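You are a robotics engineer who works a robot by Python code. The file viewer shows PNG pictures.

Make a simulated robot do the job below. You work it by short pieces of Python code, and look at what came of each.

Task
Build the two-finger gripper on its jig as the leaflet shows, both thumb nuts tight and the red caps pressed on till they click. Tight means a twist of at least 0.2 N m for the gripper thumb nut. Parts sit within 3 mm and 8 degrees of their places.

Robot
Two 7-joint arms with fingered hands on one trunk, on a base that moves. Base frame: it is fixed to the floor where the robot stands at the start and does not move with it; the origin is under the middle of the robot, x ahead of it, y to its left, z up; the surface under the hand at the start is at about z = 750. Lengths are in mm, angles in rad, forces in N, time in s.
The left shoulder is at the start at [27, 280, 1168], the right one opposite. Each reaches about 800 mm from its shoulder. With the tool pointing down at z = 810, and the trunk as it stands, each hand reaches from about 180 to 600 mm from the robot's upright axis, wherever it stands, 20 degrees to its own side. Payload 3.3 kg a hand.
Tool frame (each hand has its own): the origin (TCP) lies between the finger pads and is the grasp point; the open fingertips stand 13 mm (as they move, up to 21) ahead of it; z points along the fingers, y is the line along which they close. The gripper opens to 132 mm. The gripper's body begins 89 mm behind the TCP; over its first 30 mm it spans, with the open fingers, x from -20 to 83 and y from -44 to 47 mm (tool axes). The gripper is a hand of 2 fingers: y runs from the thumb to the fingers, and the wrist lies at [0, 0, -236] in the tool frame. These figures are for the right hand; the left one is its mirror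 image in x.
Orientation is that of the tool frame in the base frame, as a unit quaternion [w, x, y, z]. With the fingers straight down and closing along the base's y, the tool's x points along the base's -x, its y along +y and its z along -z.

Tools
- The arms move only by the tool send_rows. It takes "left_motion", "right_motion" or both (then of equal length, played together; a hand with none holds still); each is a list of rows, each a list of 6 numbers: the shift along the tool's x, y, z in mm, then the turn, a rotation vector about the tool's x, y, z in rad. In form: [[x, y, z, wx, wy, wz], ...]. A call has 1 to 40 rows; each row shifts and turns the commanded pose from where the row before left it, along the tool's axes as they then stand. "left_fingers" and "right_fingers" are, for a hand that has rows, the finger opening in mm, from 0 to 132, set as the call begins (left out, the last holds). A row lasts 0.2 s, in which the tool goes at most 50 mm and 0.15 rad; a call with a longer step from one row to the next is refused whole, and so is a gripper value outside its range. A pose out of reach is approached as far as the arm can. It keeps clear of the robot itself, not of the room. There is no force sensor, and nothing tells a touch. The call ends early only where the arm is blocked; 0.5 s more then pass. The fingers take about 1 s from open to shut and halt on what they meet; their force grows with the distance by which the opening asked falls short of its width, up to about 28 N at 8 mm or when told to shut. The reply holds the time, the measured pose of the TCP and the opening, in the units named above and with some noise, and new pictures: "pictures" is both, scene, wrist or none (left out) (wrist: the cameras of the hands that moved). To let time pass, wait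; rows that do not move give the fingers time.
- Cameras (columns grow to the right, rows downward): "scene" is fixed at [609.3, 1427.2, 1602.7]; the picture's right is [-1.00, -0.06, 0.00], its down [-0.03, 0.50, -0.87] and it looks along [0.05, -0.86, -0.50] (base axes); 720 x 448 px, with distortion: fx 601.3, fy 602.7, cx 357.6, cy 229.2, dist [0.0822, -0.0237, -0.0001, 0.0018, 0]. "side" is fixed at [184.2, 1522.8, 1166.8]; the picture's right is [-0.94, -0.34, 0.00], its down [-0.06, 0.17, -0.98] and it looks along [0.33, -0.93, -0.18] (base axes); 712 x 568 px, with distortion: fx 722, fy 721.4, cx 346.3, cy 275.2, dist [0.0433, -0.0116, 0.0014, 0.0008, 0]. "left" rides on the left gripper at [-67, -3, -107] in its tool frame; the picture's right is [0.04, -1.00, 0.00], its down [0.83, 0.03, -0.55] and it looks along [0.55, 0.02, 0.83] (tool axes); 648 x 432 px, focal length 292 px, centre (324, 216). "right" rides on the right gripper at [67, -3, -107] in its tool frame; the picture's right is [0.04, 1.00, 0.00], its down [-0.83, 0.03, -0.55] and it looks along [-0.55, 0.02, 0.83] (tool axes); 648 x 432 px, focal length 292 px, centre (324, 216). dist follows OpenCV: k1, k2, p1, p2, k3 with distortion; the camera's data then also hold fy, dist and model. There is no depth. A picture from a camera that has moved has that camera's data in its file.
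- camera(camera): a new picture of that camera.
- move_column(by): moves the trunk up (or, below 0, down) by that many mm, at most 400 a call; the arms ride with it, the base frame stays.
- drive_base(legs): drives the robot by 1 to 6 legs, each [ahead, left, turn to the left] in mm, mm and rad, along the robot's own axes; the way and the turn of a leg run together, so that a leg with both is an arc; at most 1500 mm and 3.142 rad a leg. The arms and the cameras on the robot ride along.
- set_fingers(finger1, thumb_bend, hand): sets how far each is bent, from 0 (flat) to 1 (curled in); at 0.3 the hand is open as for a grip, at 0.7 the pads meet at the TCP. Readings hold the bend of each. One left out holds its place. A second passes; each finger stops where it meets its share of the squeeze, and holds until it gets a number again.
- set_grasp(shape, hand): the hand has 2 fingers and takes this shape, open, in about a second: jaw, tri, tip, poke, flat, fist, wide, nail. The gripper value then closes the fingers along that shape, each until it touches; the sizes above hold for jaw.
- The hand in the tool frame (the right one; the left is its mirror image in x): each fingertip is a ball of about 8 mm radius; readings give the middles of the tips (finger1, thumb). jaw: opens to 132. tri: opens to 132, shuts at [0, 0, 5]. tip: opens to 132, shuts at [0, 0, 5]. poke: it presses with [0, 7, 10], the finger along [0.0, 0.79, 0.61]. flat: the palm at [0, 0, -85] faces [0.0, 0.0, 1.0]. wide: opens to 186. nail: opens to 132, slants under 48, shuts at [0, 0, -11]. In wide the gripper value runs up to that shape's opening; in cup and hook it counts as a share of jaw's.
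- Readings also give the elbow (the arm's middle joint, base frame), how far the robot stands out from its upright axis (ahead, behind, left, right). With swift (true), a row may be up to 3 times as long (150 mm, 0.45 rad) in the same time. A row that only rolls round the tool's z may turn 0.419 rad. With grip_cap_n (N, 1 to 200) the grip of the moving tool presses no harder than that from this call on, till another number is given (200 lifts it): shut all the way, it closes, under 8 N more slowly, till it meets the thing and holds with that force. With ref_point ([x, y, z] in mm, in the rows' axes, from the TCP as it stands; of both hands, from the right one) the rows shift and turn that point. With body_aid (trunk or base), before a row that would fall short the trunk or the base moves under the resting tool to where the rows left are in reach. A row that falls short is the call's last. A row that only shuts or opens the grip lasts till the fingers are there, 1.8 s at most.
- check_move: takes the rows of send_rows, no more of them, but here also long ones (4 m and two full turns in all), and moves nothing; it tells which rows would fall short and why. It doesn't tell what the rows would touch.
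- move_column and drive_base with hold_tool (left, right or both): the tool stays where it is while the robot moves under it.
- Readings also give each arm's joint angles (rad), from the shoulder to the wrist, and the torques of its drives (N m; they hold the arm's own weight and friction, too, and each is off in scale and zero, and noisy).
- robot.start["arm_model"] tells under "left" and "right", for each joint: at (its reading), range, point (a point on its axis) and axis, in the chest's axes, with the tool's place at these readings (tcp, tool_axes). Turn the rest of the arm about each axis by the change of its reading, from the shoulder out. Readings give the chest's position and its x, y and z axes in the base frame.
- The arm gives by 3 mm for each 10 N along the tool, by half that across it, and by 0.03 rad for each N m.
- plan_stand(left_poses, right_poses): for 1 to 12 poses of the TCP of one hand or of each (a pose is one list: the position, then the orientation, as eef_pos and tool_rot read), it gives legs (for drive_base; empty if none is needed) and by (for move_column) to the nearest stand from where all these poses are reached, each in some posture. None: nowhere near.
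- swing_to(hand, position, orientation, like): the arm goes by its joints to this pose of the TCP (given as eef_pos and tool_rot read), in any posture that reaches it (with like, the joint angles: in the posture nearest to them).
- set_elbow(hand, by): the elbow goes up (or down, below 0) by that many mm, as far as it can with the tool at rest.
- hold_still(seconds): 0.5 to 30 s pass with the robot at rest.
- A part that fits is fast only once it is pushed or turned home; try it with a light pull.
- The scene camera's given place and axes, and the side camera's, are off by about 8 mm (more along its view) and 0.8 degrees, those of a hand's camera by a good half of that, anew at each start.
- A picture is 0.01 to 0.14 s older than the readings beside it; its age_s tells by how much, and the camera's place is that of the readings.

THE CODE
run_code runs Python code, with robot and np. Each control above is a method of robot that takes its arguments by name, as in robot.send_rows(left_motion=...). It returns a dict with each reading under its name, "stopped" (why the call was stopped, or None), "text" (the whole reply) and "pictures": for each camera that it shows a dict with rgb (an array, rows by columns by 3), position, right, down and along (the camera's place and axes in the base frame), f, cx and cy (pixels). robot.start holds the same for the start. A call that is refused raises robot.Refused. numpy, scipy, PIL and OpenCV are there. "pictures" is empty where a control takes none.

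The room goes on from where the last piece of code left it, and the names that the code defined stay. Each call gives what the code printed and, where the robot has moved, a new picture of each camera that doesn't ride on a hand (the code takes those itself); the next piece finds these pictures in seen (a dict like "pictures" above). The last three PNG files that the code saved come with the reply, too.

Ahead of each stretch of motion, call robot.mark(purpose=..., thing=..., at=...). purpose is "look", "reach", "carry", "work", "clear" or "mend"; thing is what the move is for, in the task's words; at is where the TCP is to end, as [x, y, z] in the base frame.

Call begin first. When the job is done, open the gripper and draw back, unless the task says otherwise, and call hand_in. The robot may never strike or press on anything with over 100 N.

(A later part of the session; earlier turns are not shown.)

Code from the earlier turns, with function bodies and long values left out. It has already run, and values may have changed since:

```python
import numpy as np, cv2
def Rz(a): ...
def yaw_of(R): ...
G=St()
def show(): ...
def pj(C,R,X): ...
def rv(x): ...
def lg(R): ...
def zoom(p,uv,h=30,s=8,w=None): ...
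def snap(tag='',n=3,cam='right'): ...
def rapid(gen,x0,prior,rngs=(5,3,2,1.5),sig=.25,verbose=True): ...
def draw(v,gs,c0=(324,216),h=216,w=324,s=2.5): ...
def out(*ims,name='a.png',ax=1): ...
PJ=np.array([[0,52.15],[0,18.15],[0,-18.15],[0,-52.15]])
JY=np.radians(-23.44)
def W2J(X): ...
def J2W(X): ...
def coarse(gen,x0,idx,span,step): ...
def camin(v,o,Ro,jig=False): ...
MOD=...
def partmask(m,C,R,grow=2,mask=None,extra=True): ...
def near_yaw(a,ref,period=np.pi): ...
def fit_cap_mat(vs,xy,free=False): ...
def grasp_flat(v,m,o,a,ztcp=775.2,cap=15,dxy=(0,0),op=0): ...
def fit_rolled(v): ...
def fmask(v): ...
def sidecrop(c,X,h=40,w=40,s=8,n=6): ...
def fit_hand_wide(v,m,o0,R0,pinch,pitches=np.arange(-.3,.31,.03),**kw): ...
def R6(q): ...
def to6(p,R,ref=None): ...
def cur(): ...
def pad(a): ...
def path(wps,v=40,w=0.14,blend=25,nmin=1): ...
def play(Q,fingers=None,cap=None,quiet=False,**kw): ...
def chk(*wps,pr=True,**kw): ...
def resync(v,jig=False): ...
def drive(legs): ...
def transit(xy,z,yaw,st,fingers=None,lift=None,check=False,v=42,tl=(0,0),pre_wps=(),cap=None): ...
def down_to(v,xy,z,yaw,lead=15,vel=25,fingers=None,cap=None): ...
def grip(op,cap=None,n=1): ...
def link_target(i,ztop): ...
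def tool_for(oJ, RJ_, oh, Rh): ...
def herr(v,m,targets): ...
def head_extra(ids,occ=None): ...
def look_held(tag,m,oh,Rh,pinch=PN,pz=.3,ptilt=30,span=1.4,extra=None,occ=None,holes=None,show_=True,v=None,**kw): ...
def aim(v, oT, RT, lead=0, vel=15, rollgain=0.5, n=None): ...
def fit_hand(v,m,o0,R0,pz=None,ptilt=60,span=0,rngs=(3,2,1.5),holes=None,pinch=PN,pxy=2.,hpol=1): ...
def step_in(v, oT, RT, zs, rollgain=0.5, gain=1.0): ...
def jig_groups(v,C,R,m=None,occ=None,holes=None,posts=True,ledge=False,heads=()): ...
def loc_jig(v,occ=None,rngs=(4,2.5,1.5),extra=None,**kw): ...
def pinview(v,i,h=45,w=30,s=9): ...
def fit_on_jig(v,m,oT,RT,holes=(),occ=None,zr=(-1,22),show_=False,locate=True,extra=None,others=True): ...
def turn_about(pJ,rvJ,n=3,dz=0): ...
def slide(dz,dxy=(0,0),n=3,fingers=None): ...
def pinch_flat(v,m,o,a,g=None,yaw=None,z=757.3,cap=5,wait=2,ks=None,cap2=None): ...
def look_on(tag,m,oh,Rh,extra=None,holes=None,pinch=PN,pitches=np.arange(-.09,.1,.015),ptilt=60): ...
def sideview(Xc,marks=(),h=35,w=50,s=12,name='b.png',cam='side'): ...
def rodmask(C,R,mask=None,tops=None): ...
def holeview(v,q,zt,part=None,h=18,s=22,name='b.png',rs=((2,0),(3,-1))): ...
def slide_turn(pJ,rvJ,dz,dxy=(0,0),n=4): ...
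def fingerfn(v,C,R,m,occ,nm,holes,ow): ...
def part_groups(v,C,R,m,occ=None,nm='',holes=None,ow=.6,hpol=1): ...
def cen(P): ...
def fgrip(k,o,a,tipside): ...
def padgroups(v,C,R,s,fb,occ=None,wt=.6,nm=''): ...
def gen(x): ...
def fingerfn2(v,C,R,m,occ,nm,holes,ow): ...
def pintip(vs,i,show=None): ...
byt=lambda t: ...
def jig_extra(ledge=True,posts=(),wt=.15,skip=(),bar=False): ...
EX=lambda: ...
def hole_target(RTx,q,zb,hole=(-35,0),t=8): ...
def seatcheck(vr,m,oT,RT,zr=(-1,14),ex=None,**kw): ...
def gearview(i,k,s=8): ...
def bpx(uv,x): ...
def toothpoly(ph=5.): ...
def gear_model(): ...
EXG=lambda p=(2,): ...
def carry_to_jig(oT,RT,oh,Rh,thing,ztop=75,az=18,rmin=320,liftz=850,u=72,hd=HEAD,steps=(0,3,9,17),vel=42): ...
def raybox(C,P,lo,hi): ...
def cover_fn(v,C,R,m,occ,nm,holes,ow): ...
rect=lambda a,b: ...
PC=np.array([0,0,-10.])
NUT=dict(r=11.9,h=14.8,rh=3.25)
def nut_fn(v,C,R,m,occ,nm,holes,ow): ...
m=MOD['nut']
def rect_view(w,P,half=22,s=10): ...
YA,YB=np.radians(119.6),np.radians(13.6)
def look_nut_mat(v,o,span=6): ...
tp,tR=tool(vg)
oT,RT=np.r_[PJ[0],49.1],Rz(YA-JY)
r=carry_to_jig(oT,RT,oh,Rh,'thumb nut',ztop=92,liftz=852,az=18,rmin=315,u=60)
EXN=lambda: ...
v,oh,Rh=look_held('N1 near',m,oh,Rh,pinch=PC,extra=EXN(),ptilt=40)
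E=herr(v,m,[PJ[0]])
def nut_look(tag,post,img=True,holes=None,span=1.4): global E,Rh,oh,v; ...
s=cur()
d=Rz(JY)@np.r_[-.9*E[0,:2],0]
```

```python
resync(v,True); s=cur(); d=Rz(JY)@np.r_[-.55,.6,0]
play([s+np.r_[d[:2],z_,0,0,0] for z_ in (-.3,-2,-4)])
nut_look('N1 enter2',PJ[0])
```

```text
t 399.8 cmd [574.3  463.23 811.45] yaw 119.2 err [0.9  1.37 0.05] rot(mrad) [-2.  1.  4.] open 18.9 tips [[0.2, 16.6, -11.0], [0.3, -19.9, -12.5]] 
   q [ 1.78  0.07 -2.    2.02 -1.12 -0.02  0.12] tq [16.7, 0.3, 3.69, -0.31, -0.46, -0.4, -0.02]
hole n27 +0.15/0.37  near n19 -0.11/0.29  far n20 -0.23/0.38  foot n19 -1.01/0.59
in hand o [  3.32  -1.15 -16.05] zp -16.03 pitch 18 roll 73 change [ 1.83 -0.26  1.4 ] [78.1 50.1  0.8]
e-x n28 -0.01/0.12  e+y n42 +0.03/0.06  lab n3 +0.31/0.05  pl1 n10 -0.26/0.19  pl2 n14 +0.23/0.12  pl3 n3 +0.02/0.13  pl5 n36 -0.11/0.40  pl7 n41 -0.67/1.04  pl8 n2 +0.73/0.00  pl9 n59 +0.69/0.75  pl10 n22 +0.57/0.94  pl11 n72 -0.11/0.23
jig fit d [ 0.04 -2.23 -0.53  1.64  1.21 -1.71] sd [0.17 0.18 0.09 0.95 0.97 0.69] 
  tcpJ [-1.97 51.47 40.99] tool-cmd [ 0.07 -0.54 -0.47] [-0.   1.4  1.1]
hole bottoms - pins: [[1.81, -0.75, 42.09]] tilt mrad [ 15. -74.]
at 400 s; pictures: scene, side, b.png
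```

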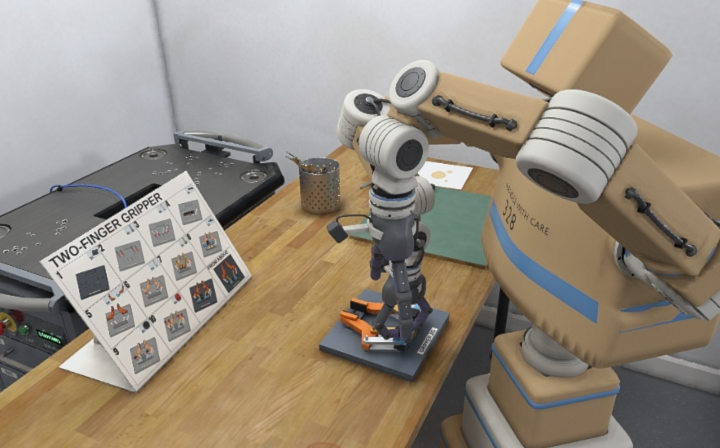

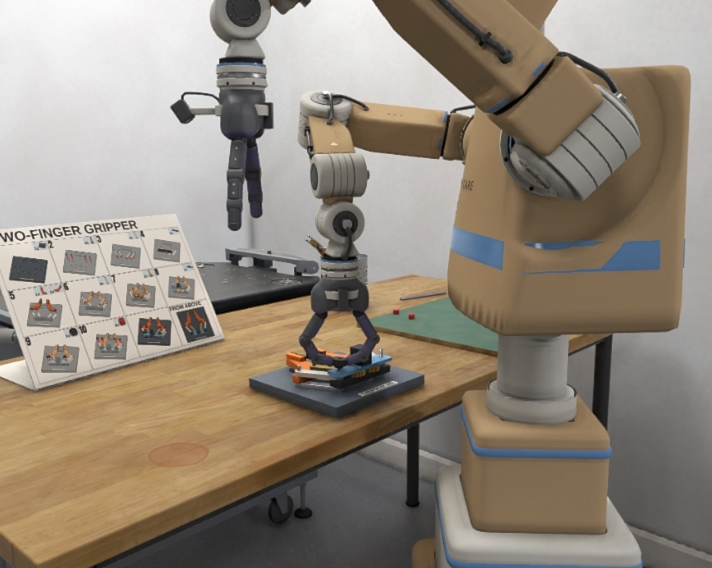

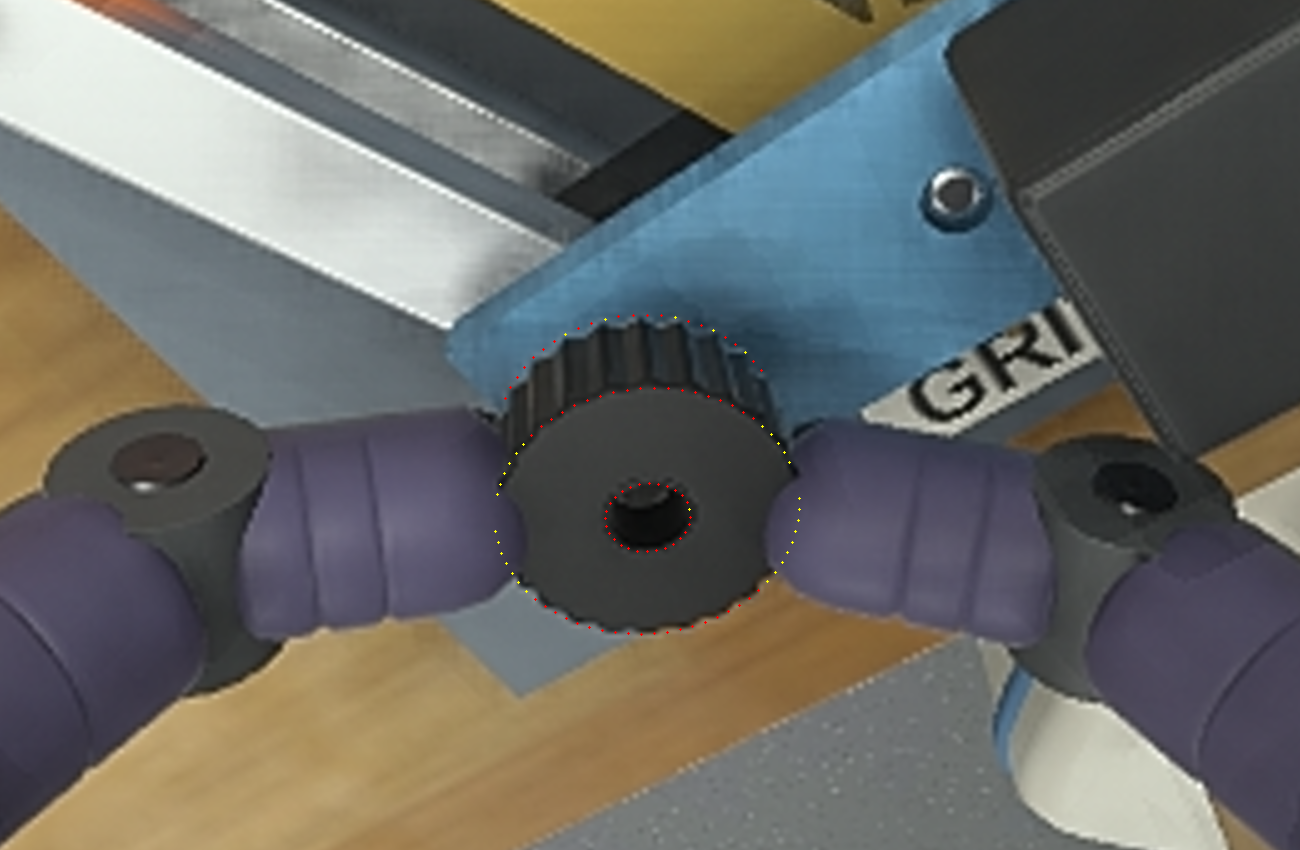

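```python
def fit_on_post(v,q,zr=(45,68),m=None,holes=None,free=.15,img=True):
    m=m or MOD['nut']
    def pose(x): return np.r_[q+x[1:3],x[0]],rv([x[3]/100,x[4]/100,0])
    def gen(x): return part_groups(v,*camin(v,*pose(x),jig=True),m,holes=holes)
    x0=np.zeros(5); x0[0]=np.mean(zr); x1=coarse(gen,x0,(0,),((zr[1]-zr[0])/2,),(.4,))
    x,sd,gs=rapid(gen,x1,lambda x:np.r_[(x[0]-x1[0])/5,x[1:3]/free,x[3:5]/2.],(2.5,1.5))
    o,R=pose(x); print('on post: top z %.2f'%x[0],'dxy',x[1:3],'tilt',(10*x[3:]).round(0),'sd',sd[0].round(2),'in tool',v['tRJ'].T@(o-v['tJ']))
    v['nutJ']=o
    if img: out(draw(v,gs,(321,215),85,130,5),name='b.png')
    return o
fit_on_post(v,PJ[0])
print(G.last['text'][:1500])
```

```text
hole n25 +0.13/0.31  near n21 +0.34/0.66  far n20 -0.00/0.41  foot n24 -0.15/0.74
on post: top z 54.26 dxy [-0.22 -0.36] tilt [64.  5.] sd 0.18 in tool [  1.23  -1.33 -13.27]
time_s: 399.8
left_eef_pos: [606.3, 715.6, 1081.9]
left_tool_rot: [-0.001, -0.15, 0.989, 0.0]
left_opening: 132.0
left_shape: jaw
left_bend: [0.3, 0.3]
left_fingertips: [[-0.7, 74.3, 5.4], [-1.2, -75.2, 5.5]]
left_joint angles: [2.375, 0.122, -1.899, 1.459, -1.466, 0.78, -1.894]
left_joint torques: [11.25, 1.52, 3.53, -3.29, 0.09, -0.04, -0.11]
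left_elbow: [419.7, 824.0, 1362.2]
right_eef_pos: [575.2, 464.6, 811.5]
right_tool_rot: [0.001, 0.863, -0.504, 0.002]
right_opening: 18.9
right_shape: nail
right_bend: [0.71, 0.53]
right_fingertips: [[0.2, 16.6, -11.0], [0.3, -19.9, -12.5]]
right_joint angles: [1.782, 0.075, -2.004, 2.023, -1.122, -0.021, 0.124]
right_joint torques: [16.7, 0.3, 3.69, -0.31, -0.46, -0.4, -0.02]
right_elbow: [658.1, 301.9, 1205.9]
right joints allow a turn about the tool's z of: [2.967, -3.142]
trunk travel left (down, up): [-448.0, 313.0]
robot x, y, heading: [272.2, 469.8, 0.303]
stands out: [481.0, 309.0, 355.0, 347.0]
chest position: [281.1, 480.3, 1165.9]
chest axes: [[0.9543, 0.2965, -0.0374], [-0.2968, 0.955, -0.0002], [0.0357, 0.0113, 0.9993]]
at 400 s; pictures: b.png
```

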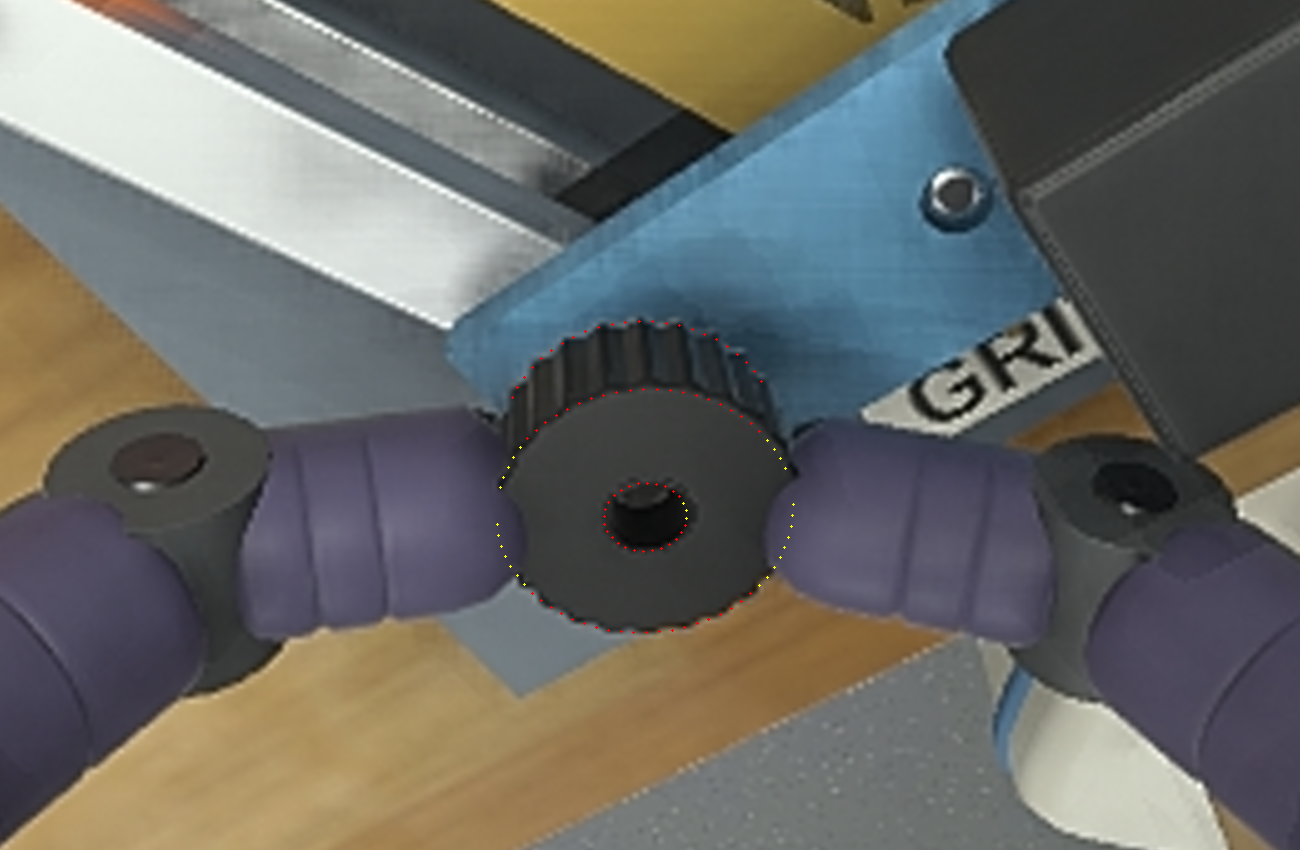

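```python
resync(v,True); s=cur()
robot.mark(purpose='work',thing='thumb nut',at=J2W(np.r_[PJ[0],33]).tolist())
def look_post(tag,q,zr=(45,60),img=True,holes=None):
    global v
    v=snap(tag); C0,R0=W2J(v['C']),Rz(JY).T@v['Rw']; mk=np.zeros((432,648),np.uint8)
    for z_ in (zr[0],zr[1]-2): partmask(MOD['nut'],C0-np.r_[q,z_],R0,3,mk)
    G.curv=v; G.heldmask=mk.copy()
    for mm,po,pR in G.placed: partmask(mm,pR.T@(C0-po),pR.T@R0,5,mk)
    G.curocc=mk; loc_jig(v,occ=mk,extra=EXN()); return fit_on_post(v,q,zr,img=img,holes=holes)
d=Rz(JY)@np.r_[.6,-.3,0]
play([s+np.r_[d[:2]*k,-7.8*k,0,0,0] for k in (.25,.65,1)],fingers=32,cap=5)
o=look_post('N1 free',PJ[0],holes=[])
```

```text
t 400.9 cmd [574.8  462.18 803.19] yaw 119.3 err [ 1.    2.32 -2.39] rot(mrad) [-1. -3. -1.] open 31.7 tips [[-0.2, 23.9, -10.6], [-0.1, -25.3, -11.9]] 
   q [ 1.76  0.07 -2.02  2.01 -1.11 -0.04  0.11] tq [15.93, -0.51, 4.26, 1.23, 0.04, -0.04, 0.09]
e-x n18 +0.01/0.10  e+y n39 +0.02/0.07  lab n2 +0.29/0.02  pl0 n2 +0.23/0.03  pl1 n10 -0.33/0.20  pl2 n14 +0.35/0.11  pl3 n3 -0.22/0.08  pl5 n36 -0.01/0.13  pl7 n41 -0.65/1.01  pl8 n2 +0.80/0.12  pl9 n56 +0.63/0.87  pl10 n22 +0.50/1.13  pl11 n57 -0.26/0.16
jig fit d [-0.2  -2.08  1.19 -0.03 -1.38 -1.64] sd [0.17 0.17 0.1  0.97 1.18 0.82] 
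  tcpJ [-0.99 51.4  32.35] tool-cmd [ 0.44  0.06 -0.84] [-1.8 -3.1 -1.8]
near n30 -0.05/0.20  far n36 -0.00/0.46  foot n24 -0.64/0.58
on post: top z 53.13 dxy [0.02 0.27] tilt [ 2. -6.] sd 0.17 in tool [  0.3   -1.48 -20.78]
at 401 s; pictures: scene, side, b.png
```

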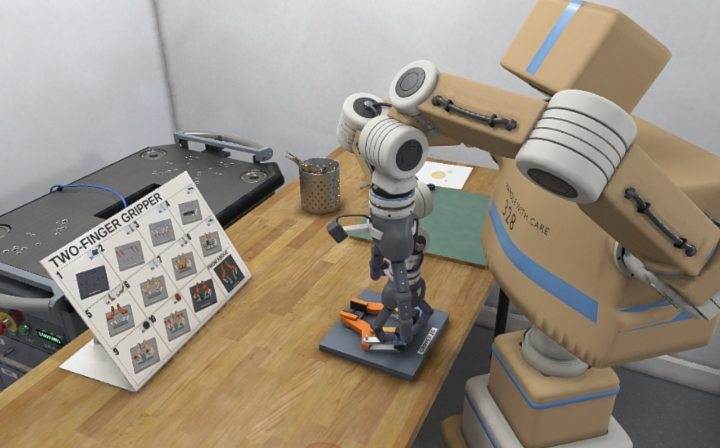

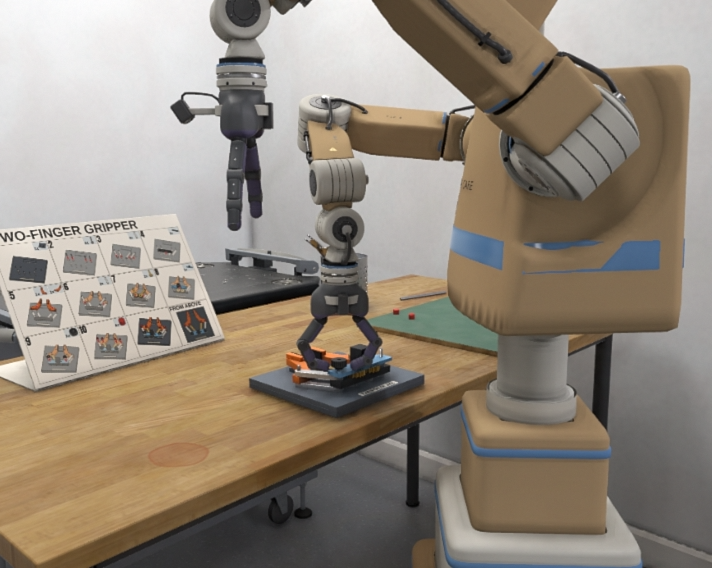

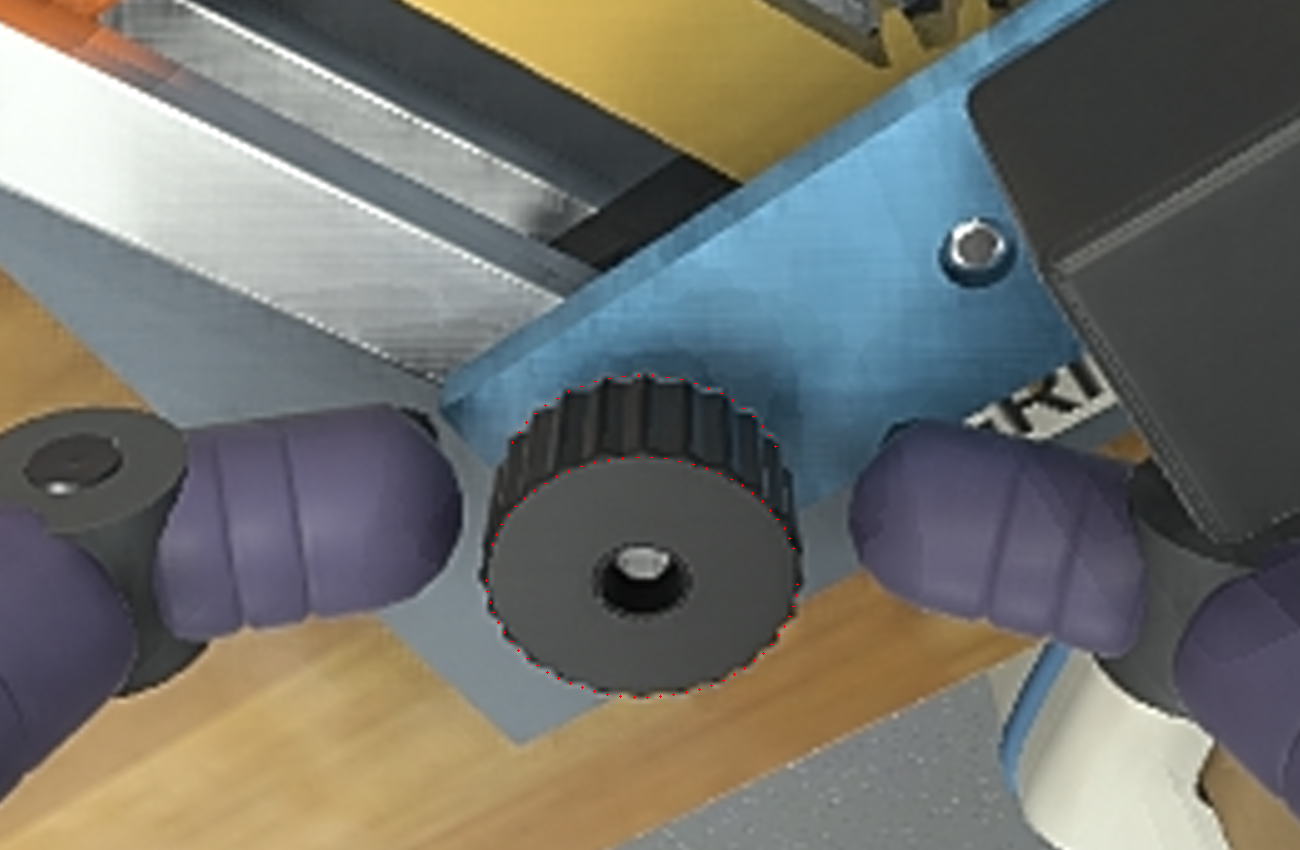

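```python
NUT['h']=11.4
def nut_pose(q,zt,yaw,off=(0.3,-.9)):
    tR=R6(np.r_[0,0,0,yaw,0,0]); p=J2W(np.r_[q,zt])-tR@np.r_[off,0]; return np.r_[p,yaw,0,0]
def roll(dyaw,n,off=(0.3,-.9),fingers=None,cap=None,w=None):
    # pure roll about the post's axis; clockwise from above for dyaw<0
    w=np.ones(n) if w is None else np.array(w,float); w=w/w.sum()
    a_=dict(right_motion=[[0,0,0,0,0,float(-dyaw*k)] for k in w],ref_point=[off[0],off[1],0])
    if fingers is not None: a_['right_fingers']=fingers
    if cap is not None: a_['grip_cap_n']=cap
    r=robot.send_rows(**a_); G.last=r
    c=G.p+G.R@np.r_[off,0]; G.R=G.R@Rz(-dyaw); G.p=c-G.R@np.r_[off,0]; q=to6(G.p,G.R); G.yaw=near_yaw(q[3],G.yaw+dyaw,2*np.pi); G.tl=q[4:]
    if r['stopped']: print('STOPPED',r['stopped'])
    show(); return r
resync(v,True)
play([nut_pose(PJ[0],34.6,YA+.02)],quiet=True); grip(0,9)
v0=snap('N1 pinched')
roll(-np.radians(108),6,w=[.7,1,1,1,1,.7])
o=look_post('N1 s1',PJ[0],holes=[])
out(zoom(v0,(321,232),45,8,55),zoom(v,(321,232),45,8,55))
```

```text
t 402.6 cmd [575.52 462.33 804.6 ] yaw 120.7 err [ 0.98  1.97 -0.5 ] rot(mrad) [ 7.  1. 10.] open 22.5 tips [[-0.5, 17.4, -12.0], [-0.6, -21.8, -12.6]] 
   q [ 1.77  0.08 -2.01  2.02 -1.11 -0.04  0.08] tq [16.33, -0.68, 3.94, 0.21, -0.23, -0.32, 0.09]
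t 404.3 cmd [576.54 463.48 804.6 ] yaw 12.7 err [ 0.16  0.62 -0.2 ] rot(mrad) [2. 0. 2.] open 19.6 tips [[-0.5, 17.4, -12.0], [-0.7, -20.3, -11.0]] 
   q [ 1.7   0.11 -1.93  2.   -1.22 -0.06  1.94] tq [14.61, -0.65, 3.52, 1.26, -0.38, 0.25, 0.02]
e-x n33 +0.60/0.14  e+x n22 +0.11/0.08  e+y n42 -0.06/0.15  lab n24 +0.14/0.07  pl5 n29 -0.06/0.25  pl6 n67 -0.05/0.40  pl7 n27 -0.35/0.74  pl8 n19 +0.55/0.35  pl9 n23 -0.61/0.87  pl10 n56 +0.27/0.63  pl11 n47 +0.53/0.26
jig fit d [-1.15 -1.39  0.61 -0.12 -1.21 -0.07] sd [0.09 0.14 0.12 0.66 0.6  0.53] 
  tcpJ [-1.21 52.92 35.33] tool-cmd [-0.9   0.24  0.73] [ 0.8 -0.3  2.2]
near n17 -0.01/0.18  far n27 +0.09/0.30  foot n21 +0.22/0.58
on post: top z 53.09 dxy [-0.02 -0.05] tilt [1. 5.] sd 0.18 in tool [ -0.48  -1.35 -17.76]
at 404 s; pictures: scene, side, b.png, a.png
```

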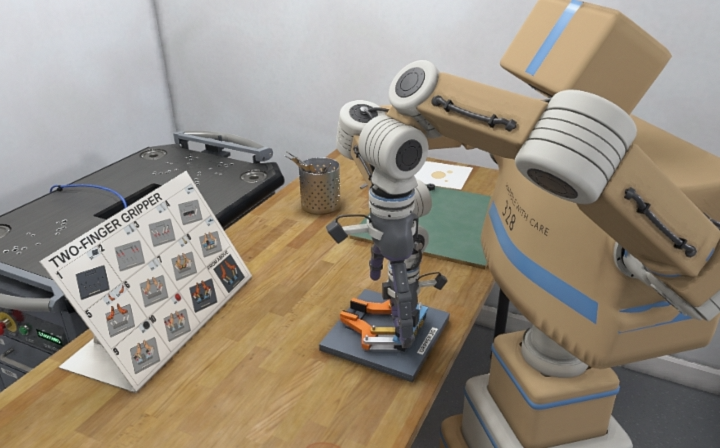

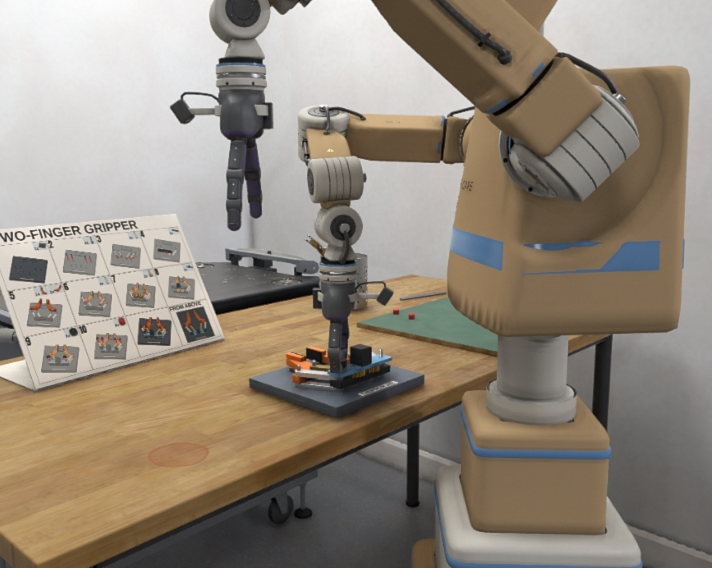

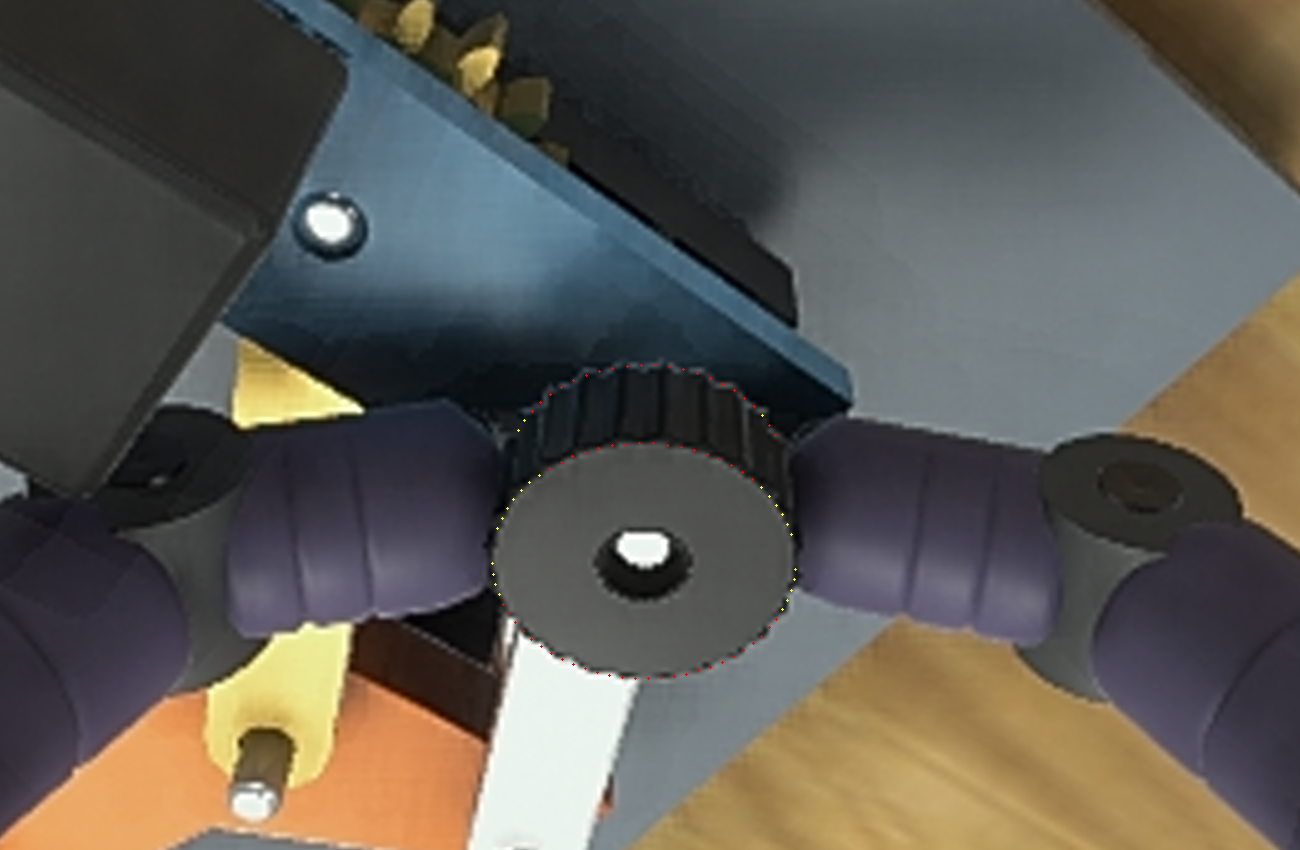

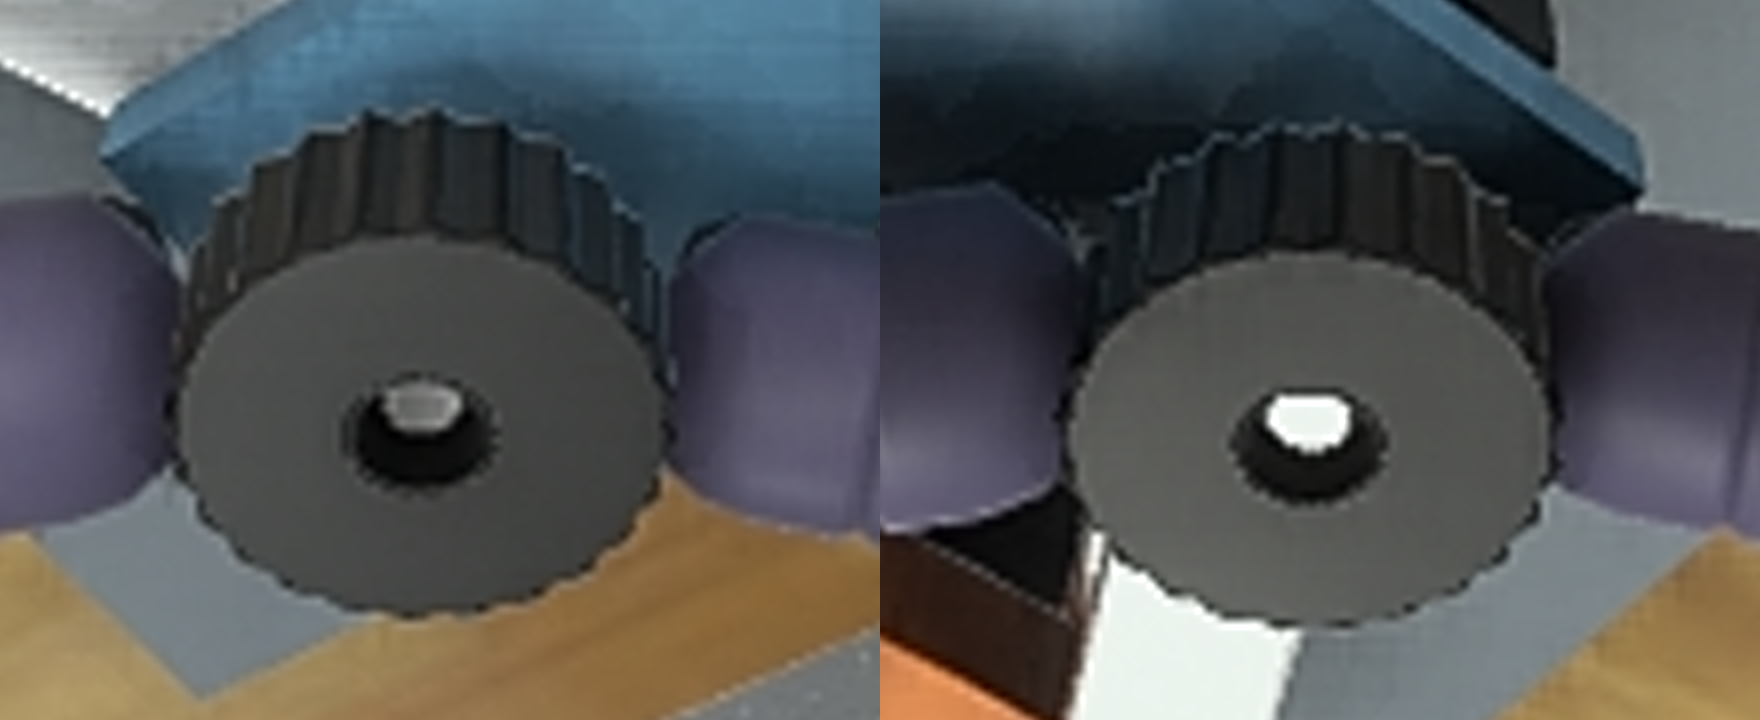

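```python
resync(v,True)
grip(31,9)
roll(np.radians(108),5,off=(-.2,-.9))
o=look_post('N1 b1',PJ[0],holes=[]); v1=v
fit_on_post(byt('N1 free'),PJ[0],holes=[],img=False)
out(zoom(byt('N1 free'),(321,243),18,22),zoom(v1,pj(v1['CJ'],v1['RJ'],o),18,22))
```

```text
t 405.4 cmd [575.64 463.72 805.33] yaw 12.9 err [ 2.56  1.18 -0.23] rot(mrad) [1. 0. 2.] open 30.6 tips [[0.0, 23.4, -10.6], [0.8, -25.7, -10.9]] 
   q [ 1.7   0.11 -1.93  2.   -1.22 -0.06  1.94] tq [16.43, -0.99, 4.34, 0.65, 0.0, 0.08, -0.01]
t 406.9 cmd [575.37 462.26 805.33] yaw 120.9 err [ 1.13  0.64 -0.13] rot(mrad) [2. 5. 5.] open 30.9 tips [[-0.6, 24.0, -10.2], [0.1, -23.9, -11.0]] 
   q [ 1.82  0.06 -2.08  2.02 -1.03 -0.01  0.09] tq [15.5, -0.84, 3.96, 0.19, 0.08, -0.15, -0.09]
e-x n19 +0.04/0.12  e+y n39 +0.01/0.09  lab n2 +0.27/0.06  pl0 n17 +0.14/0.24  pl1 n11 -0.13/0.18  pl2 n15 +0.35/0.06  pl3 n4 -0.13/0.09  pl5 n36 -0.02/0.26  pl7 n42 -0.61/1.00  pl8 n3 +0.73/0.12  pl9 n54 +0.71/0.67  pl10 n23 +0.34/1.13  pl11 n60 -0.19/0.24
jig fit d [-0.3  -1.09  1.05  0.39 -2.98 -1.49] sd [0.18 0.18 0.1  0.98 1.2  0.82] 
  tcpJ [ 0.19 51.53 36.22] tool-cmd [ 1.01 -0.37  0.89] [0.  1.6 4. ]
near n30 -0.04/0.17  far n36 +0.00/0.48  foot n24 -0.51/0.63
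on post: top z 52.87 dxy [0.03 0.23] tilt [ 1. -5.] sd 0.18 in tool [ -0.65  -0.59 -16.65]
near n30 -0.06/0.22  far n36 +0.04/0.45  foot n24 -0.41/0.63
on post: top z 53.16 dxy [0.05 0.24] tilt [ 1. -8.] sd 0.17 in tool [  0.34  -1.49 -20.81]
at 407 s; pictures: scene, side, b.png, a.png
```

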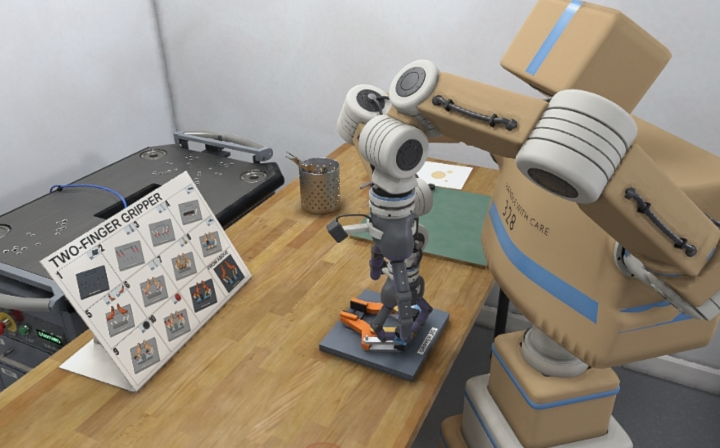

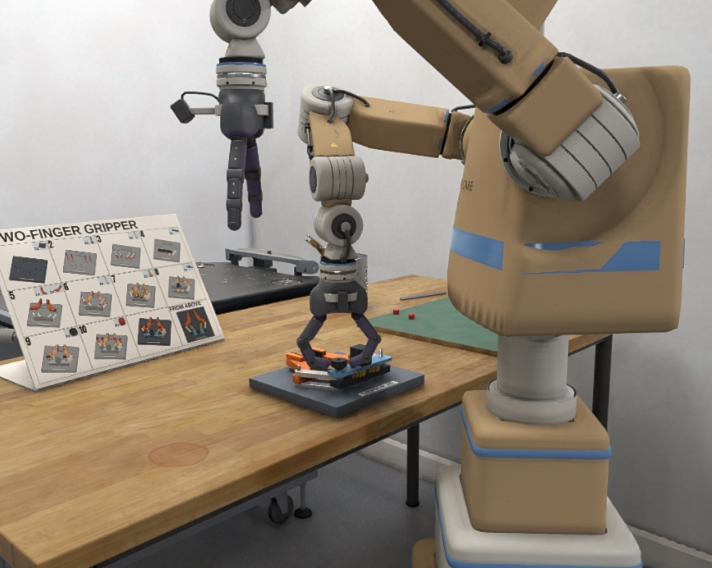

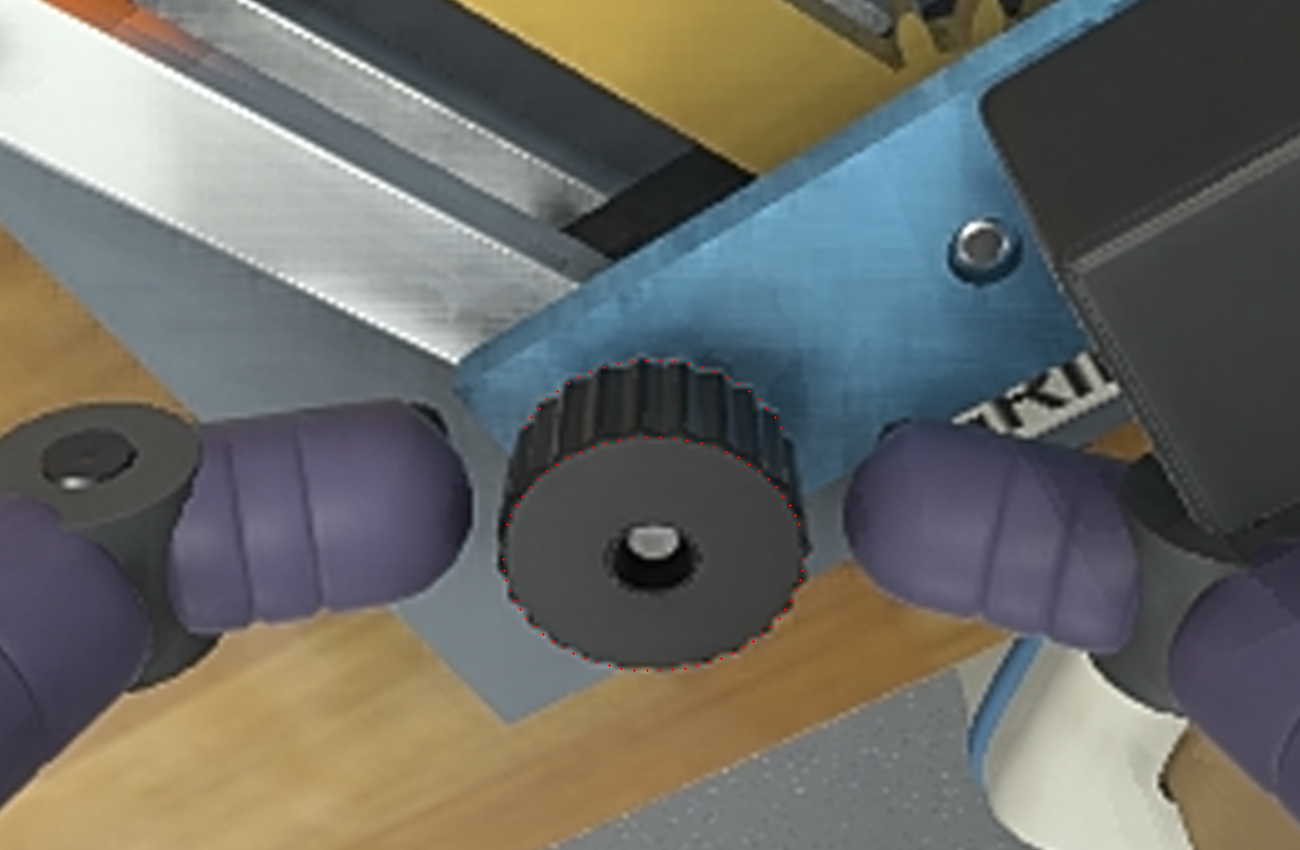

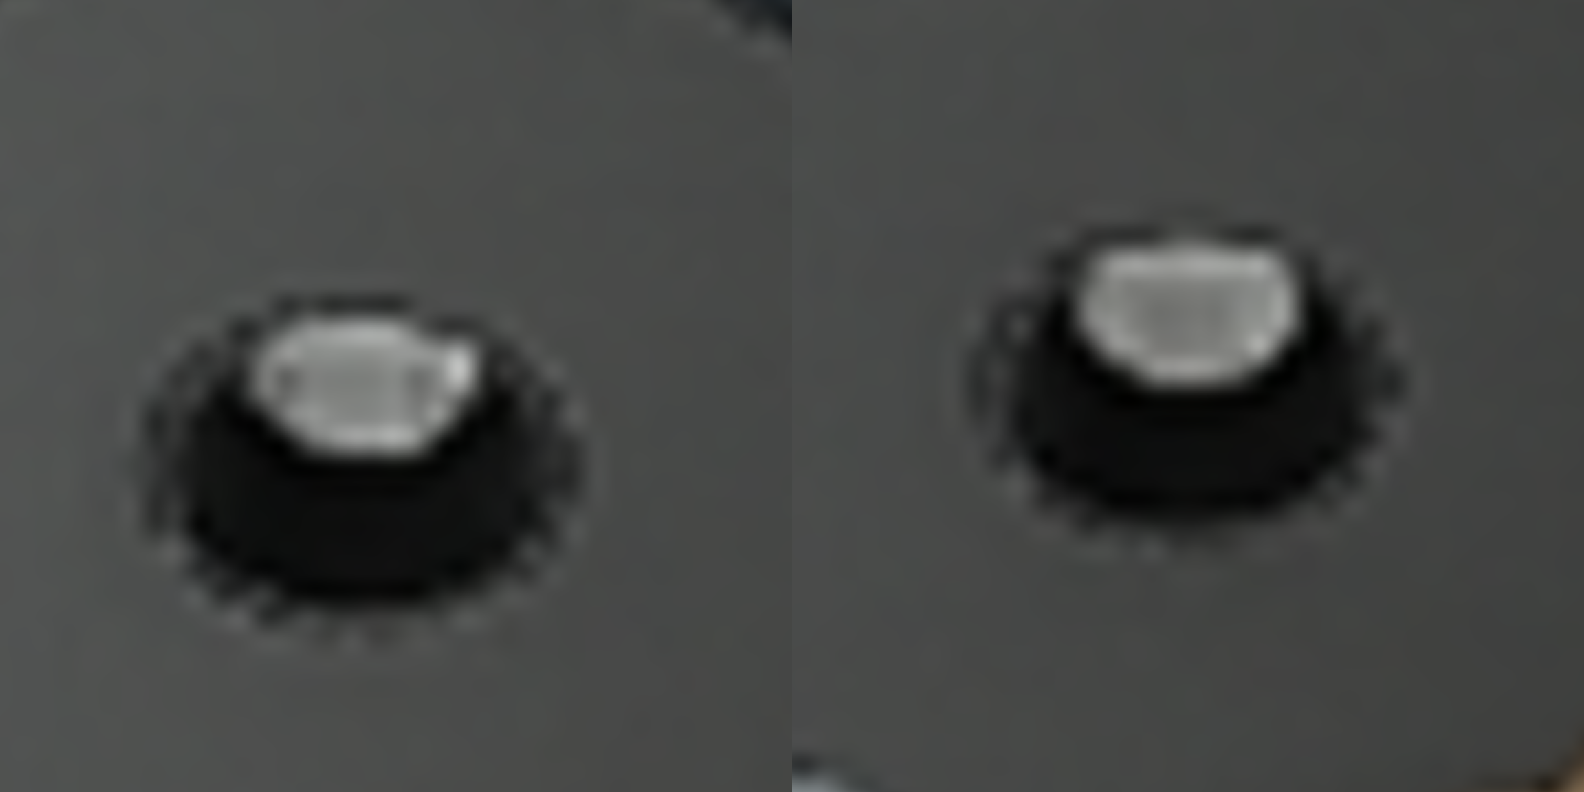

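```python
import io,contextlib
def quiet(f,*a,**k):
    with contextlib.redirect_stdout(io.StringIO()): return f(*a,**k)
OFF=(0.2,-1.0); YS,SW=np.radians(122.5),np.radians(112)
def send_roll(pre,dyaw,w,fingers,cap):
    # pre: poses reached first (small corrections); then a pure roll about the nut's axis
    rows=[]; c=np.r_[OFF,0]; p0,R0=G.p.copy(),G.R.copy()
    for q in pre:
        p1,R1=q[:3],R6(q); rows.append(np.r_[R0.T@((p1+R1@c)-(p0+R0@c)),lg(R0.T@R1)]); p0,R0=p1,R1
    w=np.array(w,float); w=w/w.sum(); rows+=[np.r_[0,0,0,0,0,-dyaw*k] for k in w]
    rows=[[0. if abs(x)<1e-6 else float(x) for x in r_] for r_ in rows]
    r=robot.send_rows(right_motion=rows,ref_point=c.tolist(),right_fingers=fingers,grip_cap_n=cap); G.last=r
    y0=pre[-1][3] if len(pre) else G.yaw; cc=p0+R0@c; G.R=R0@Rz(-dyaw); G.p=cc-G.R@c; q=to6(G.p,G.R); G.yaw=near_yaw(q[3],y0+dyaw,2*np.pi); G.tl=q[4:]
    if r['stopped']: print('STOPPED',r['stopped'])
    return r
def stroke(q,ztop,cap=9,sw=None,ys=None):
    resync(v,True); t=nut_pose(q,max(ztop-17.7,32.5),YS if ys is None else ys,OFF)
    r=send_roll([t,t,t],-(sw or SW),[.85,1,1,1,1] if (sw or SW)>1.5 else [1]*int(np.ceil((sw or SW)/.3)),0,cap)
    return r
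def back(sw=None,op=31):
    s=cur(); return send_roll([s],sw or SW,[.85,1,1,1,1] if (sw or SW)>1.5 else [1]*int(np.ceil((sw or SW)/.4)),op,9)
def cycle(q,tag,cap=9):
    global o,ve
    v0=v; r=stroke(q,o[2],cap); tq=r['right_joint torques'][6]; opn=r['right_opening']
    if r['stopped']: return False
    ve=snap(tag+' end'); r=back()
    if r['stopped']: return False
    z0=o[2]; o=quiet(look_post,tag,q,(o[2]-2,o[2]+2),True,[]); tin=v['tRJ'].T@(o-v['tJ'])
    print(tag,'t %.0f tq7 %.2f open %.1f top z %.2f (%.2f) in tool'%(r['time_s'],tq,opn,o[2],o[2]-z0),tin.round(1),'yaw %.1f'%np.degrees(yaw_of(v['tRJ'])+JY),'jig',(v['CJ']-v['C0']).round(1),'q',np.round(r['right_joint angles'],2))
    return abs(tq)<.16 and o[2]-z0<-.08 and np.abs(tin[:2]-OFF).max()<2.5
for k in range(3):
    if not cycle(PJ[0],'N1 c%d'%(k+2)): break
```

```text
N1 c2 t 411 tq7 0.01 open 20.3 top z 52.56 (-0.31) in tool [ -0.1  -2.2 -18.8] yaw 122.6 jig [ 0.3 -1.3  0.2] q [ 1.81  0.06 -2.08  2.02 -1.04 -0.02  0.07]
N1 c3 t 416 tq7 0.13 open 20.4 top z 52.26 (-0.30) in tool [  0.9  -0.1 -17.2] yaw 122.4 jig [-0.4 -1.8  0.5] q [ 1.82  0.05 -2.08  2.01 -1.04 -0.01  0.07]
N1 c4 t 420 tq7 0.10 open 20.1 top z 51.97 (-0.29) in tool [ -0.3  -1.8 -18. ] yaw 122.8 jig [-1.2 -1.7  0. ] q [ 1.81  0.05 -2.08  2.02 -1.03 -0.02  0.07]
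at 420 s; pictures: scene, side, b.png
```

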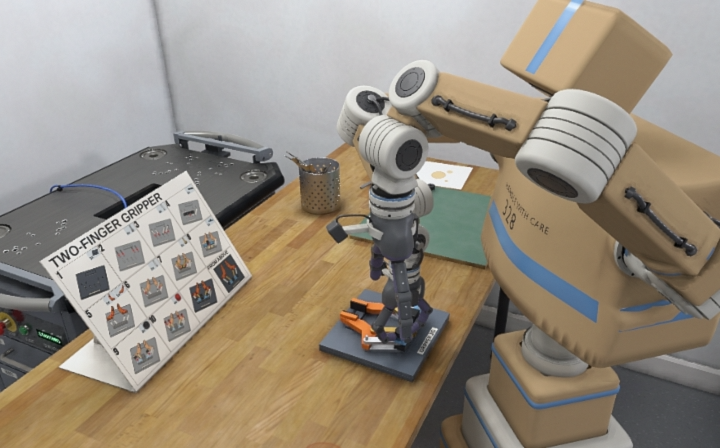

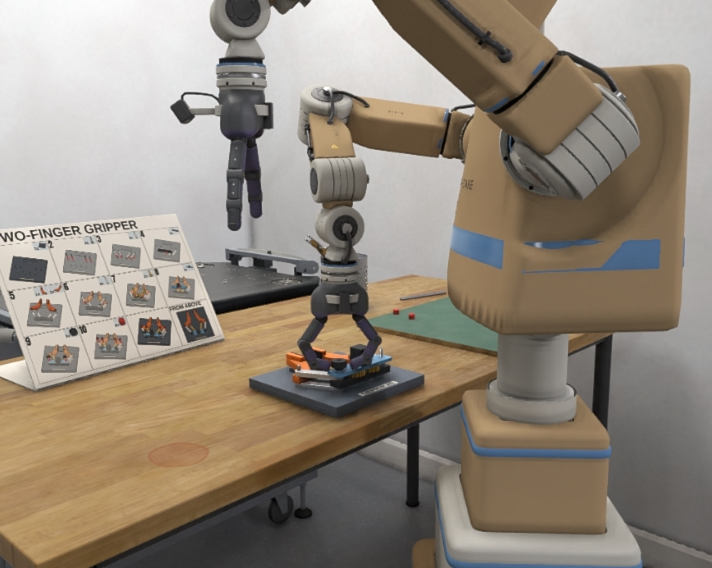

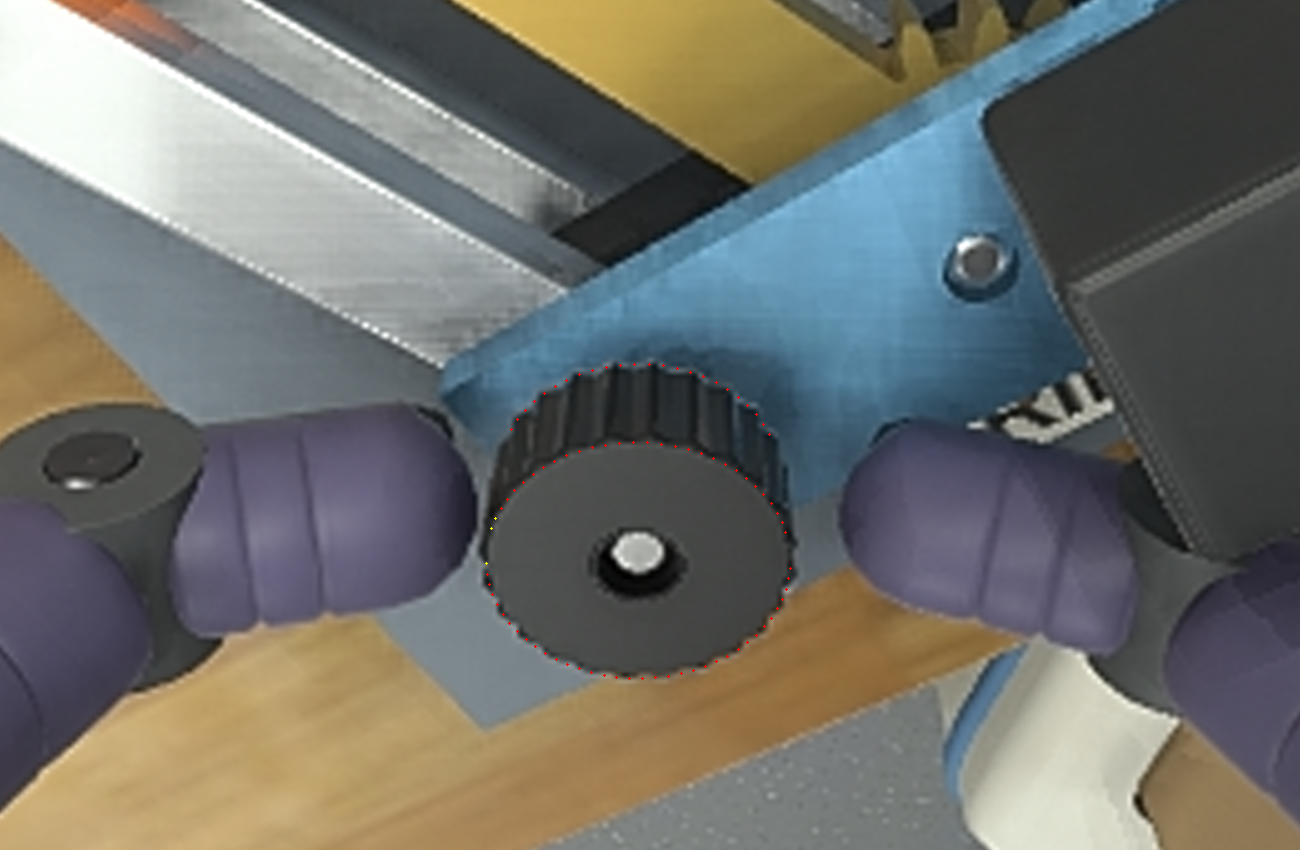

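```python
def stroke(q,ztop,cap=9,sw=None,ys=None,gain=.5):
    resync(v,True); t=nut_pose(q,max(ztop-17.7,32.6),YS if ys is None else ys,OFF); s=cur(); t=s+(t-s)*gain
    return send_roll([t,t,t],-(sw or SW),[.85,1,1,1,1] if (sw or SW)>1.5 else [1]*int(np.ceil((sw or SW)/.3)),0,cap)
def cycle(q,tag,cap=9):
    global o,ve
    r=stroke(q,o[2],cap); tq=r['right_joint torques'][6]; opn=r['right_opening']
    if r['stopped']: return False
    ve=snap(tag+' end'); r=back(op=33)
    if r['stopped']: return False
    z0=o[2]; o=quiet(look_post,tag,q,(o[2]-2,o[2]+2),True,[]); tin=v['tRJ'].T@(o-v['tJ'])
    print(tag,'t %.0f tq7 %.2f open %.1f top z %.2f (%.2f) in tool'%(r['time_s'],tq,opn,o[2],o[2]-z0),tin.round(1),'yaw %.1f'%np.degrees(yaw_of(v['tRJ'])+JY),'jig',(v['CJ']-v['C0']).round(1))
    return abs(tq)<.2 and o[2]-z0<-.18 and np.abs(tin[:2]-OFF).max()<2.5
for k in range(6):
    if not cycle(PJ[0],'N1 c%d'%(k+5)): break
```

```text
N1 c5 t 425 tq7 0.08 open 20.2 top z 51.73 (-0.24) in tool [  0.3  -0.9 -17.2] yaw 122.6 jig [-0.7 -1.6  0.9]
N1 c6 t 429 tq7 0.04 open 19.2 top z 51.42 (-0.31) in tool [ -0.5  -1.5 -17.4] yaw 122.3 jig [-0.7 -1.   0.5]
N1 c7 t 434 tq7 0.07 open 19.5 top z 51.17 (-0.25) in tool [  0.7  -1.  -16.4] yaw 122.6 jig [-0.8 -1.5  0.3]
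N1 c8 t 438 tq7 0.01 open 19.5 top z 50.89 (-0.28) in tool [  0.2  -1.3 -17.1] yaw 122.4 jig [-0.5 -2.   0.2]
N1 c9 t 443 tq7 0.06 open 20.2 top z 50.58 (-0.31) in tool [  0.2  -2.1 -17.6] yaw 122.5 jig [-0.7 -2.2  0.3]
N1 c10 t 448 tq7 0.07 open 20.4 top z 50.29 (-0.28) in tool [  0.1  -1.  -16.5] yaw 122.4 jig [-0.  -1.7  0.6]
at 448 s; pictures: scene, side, b.png
```

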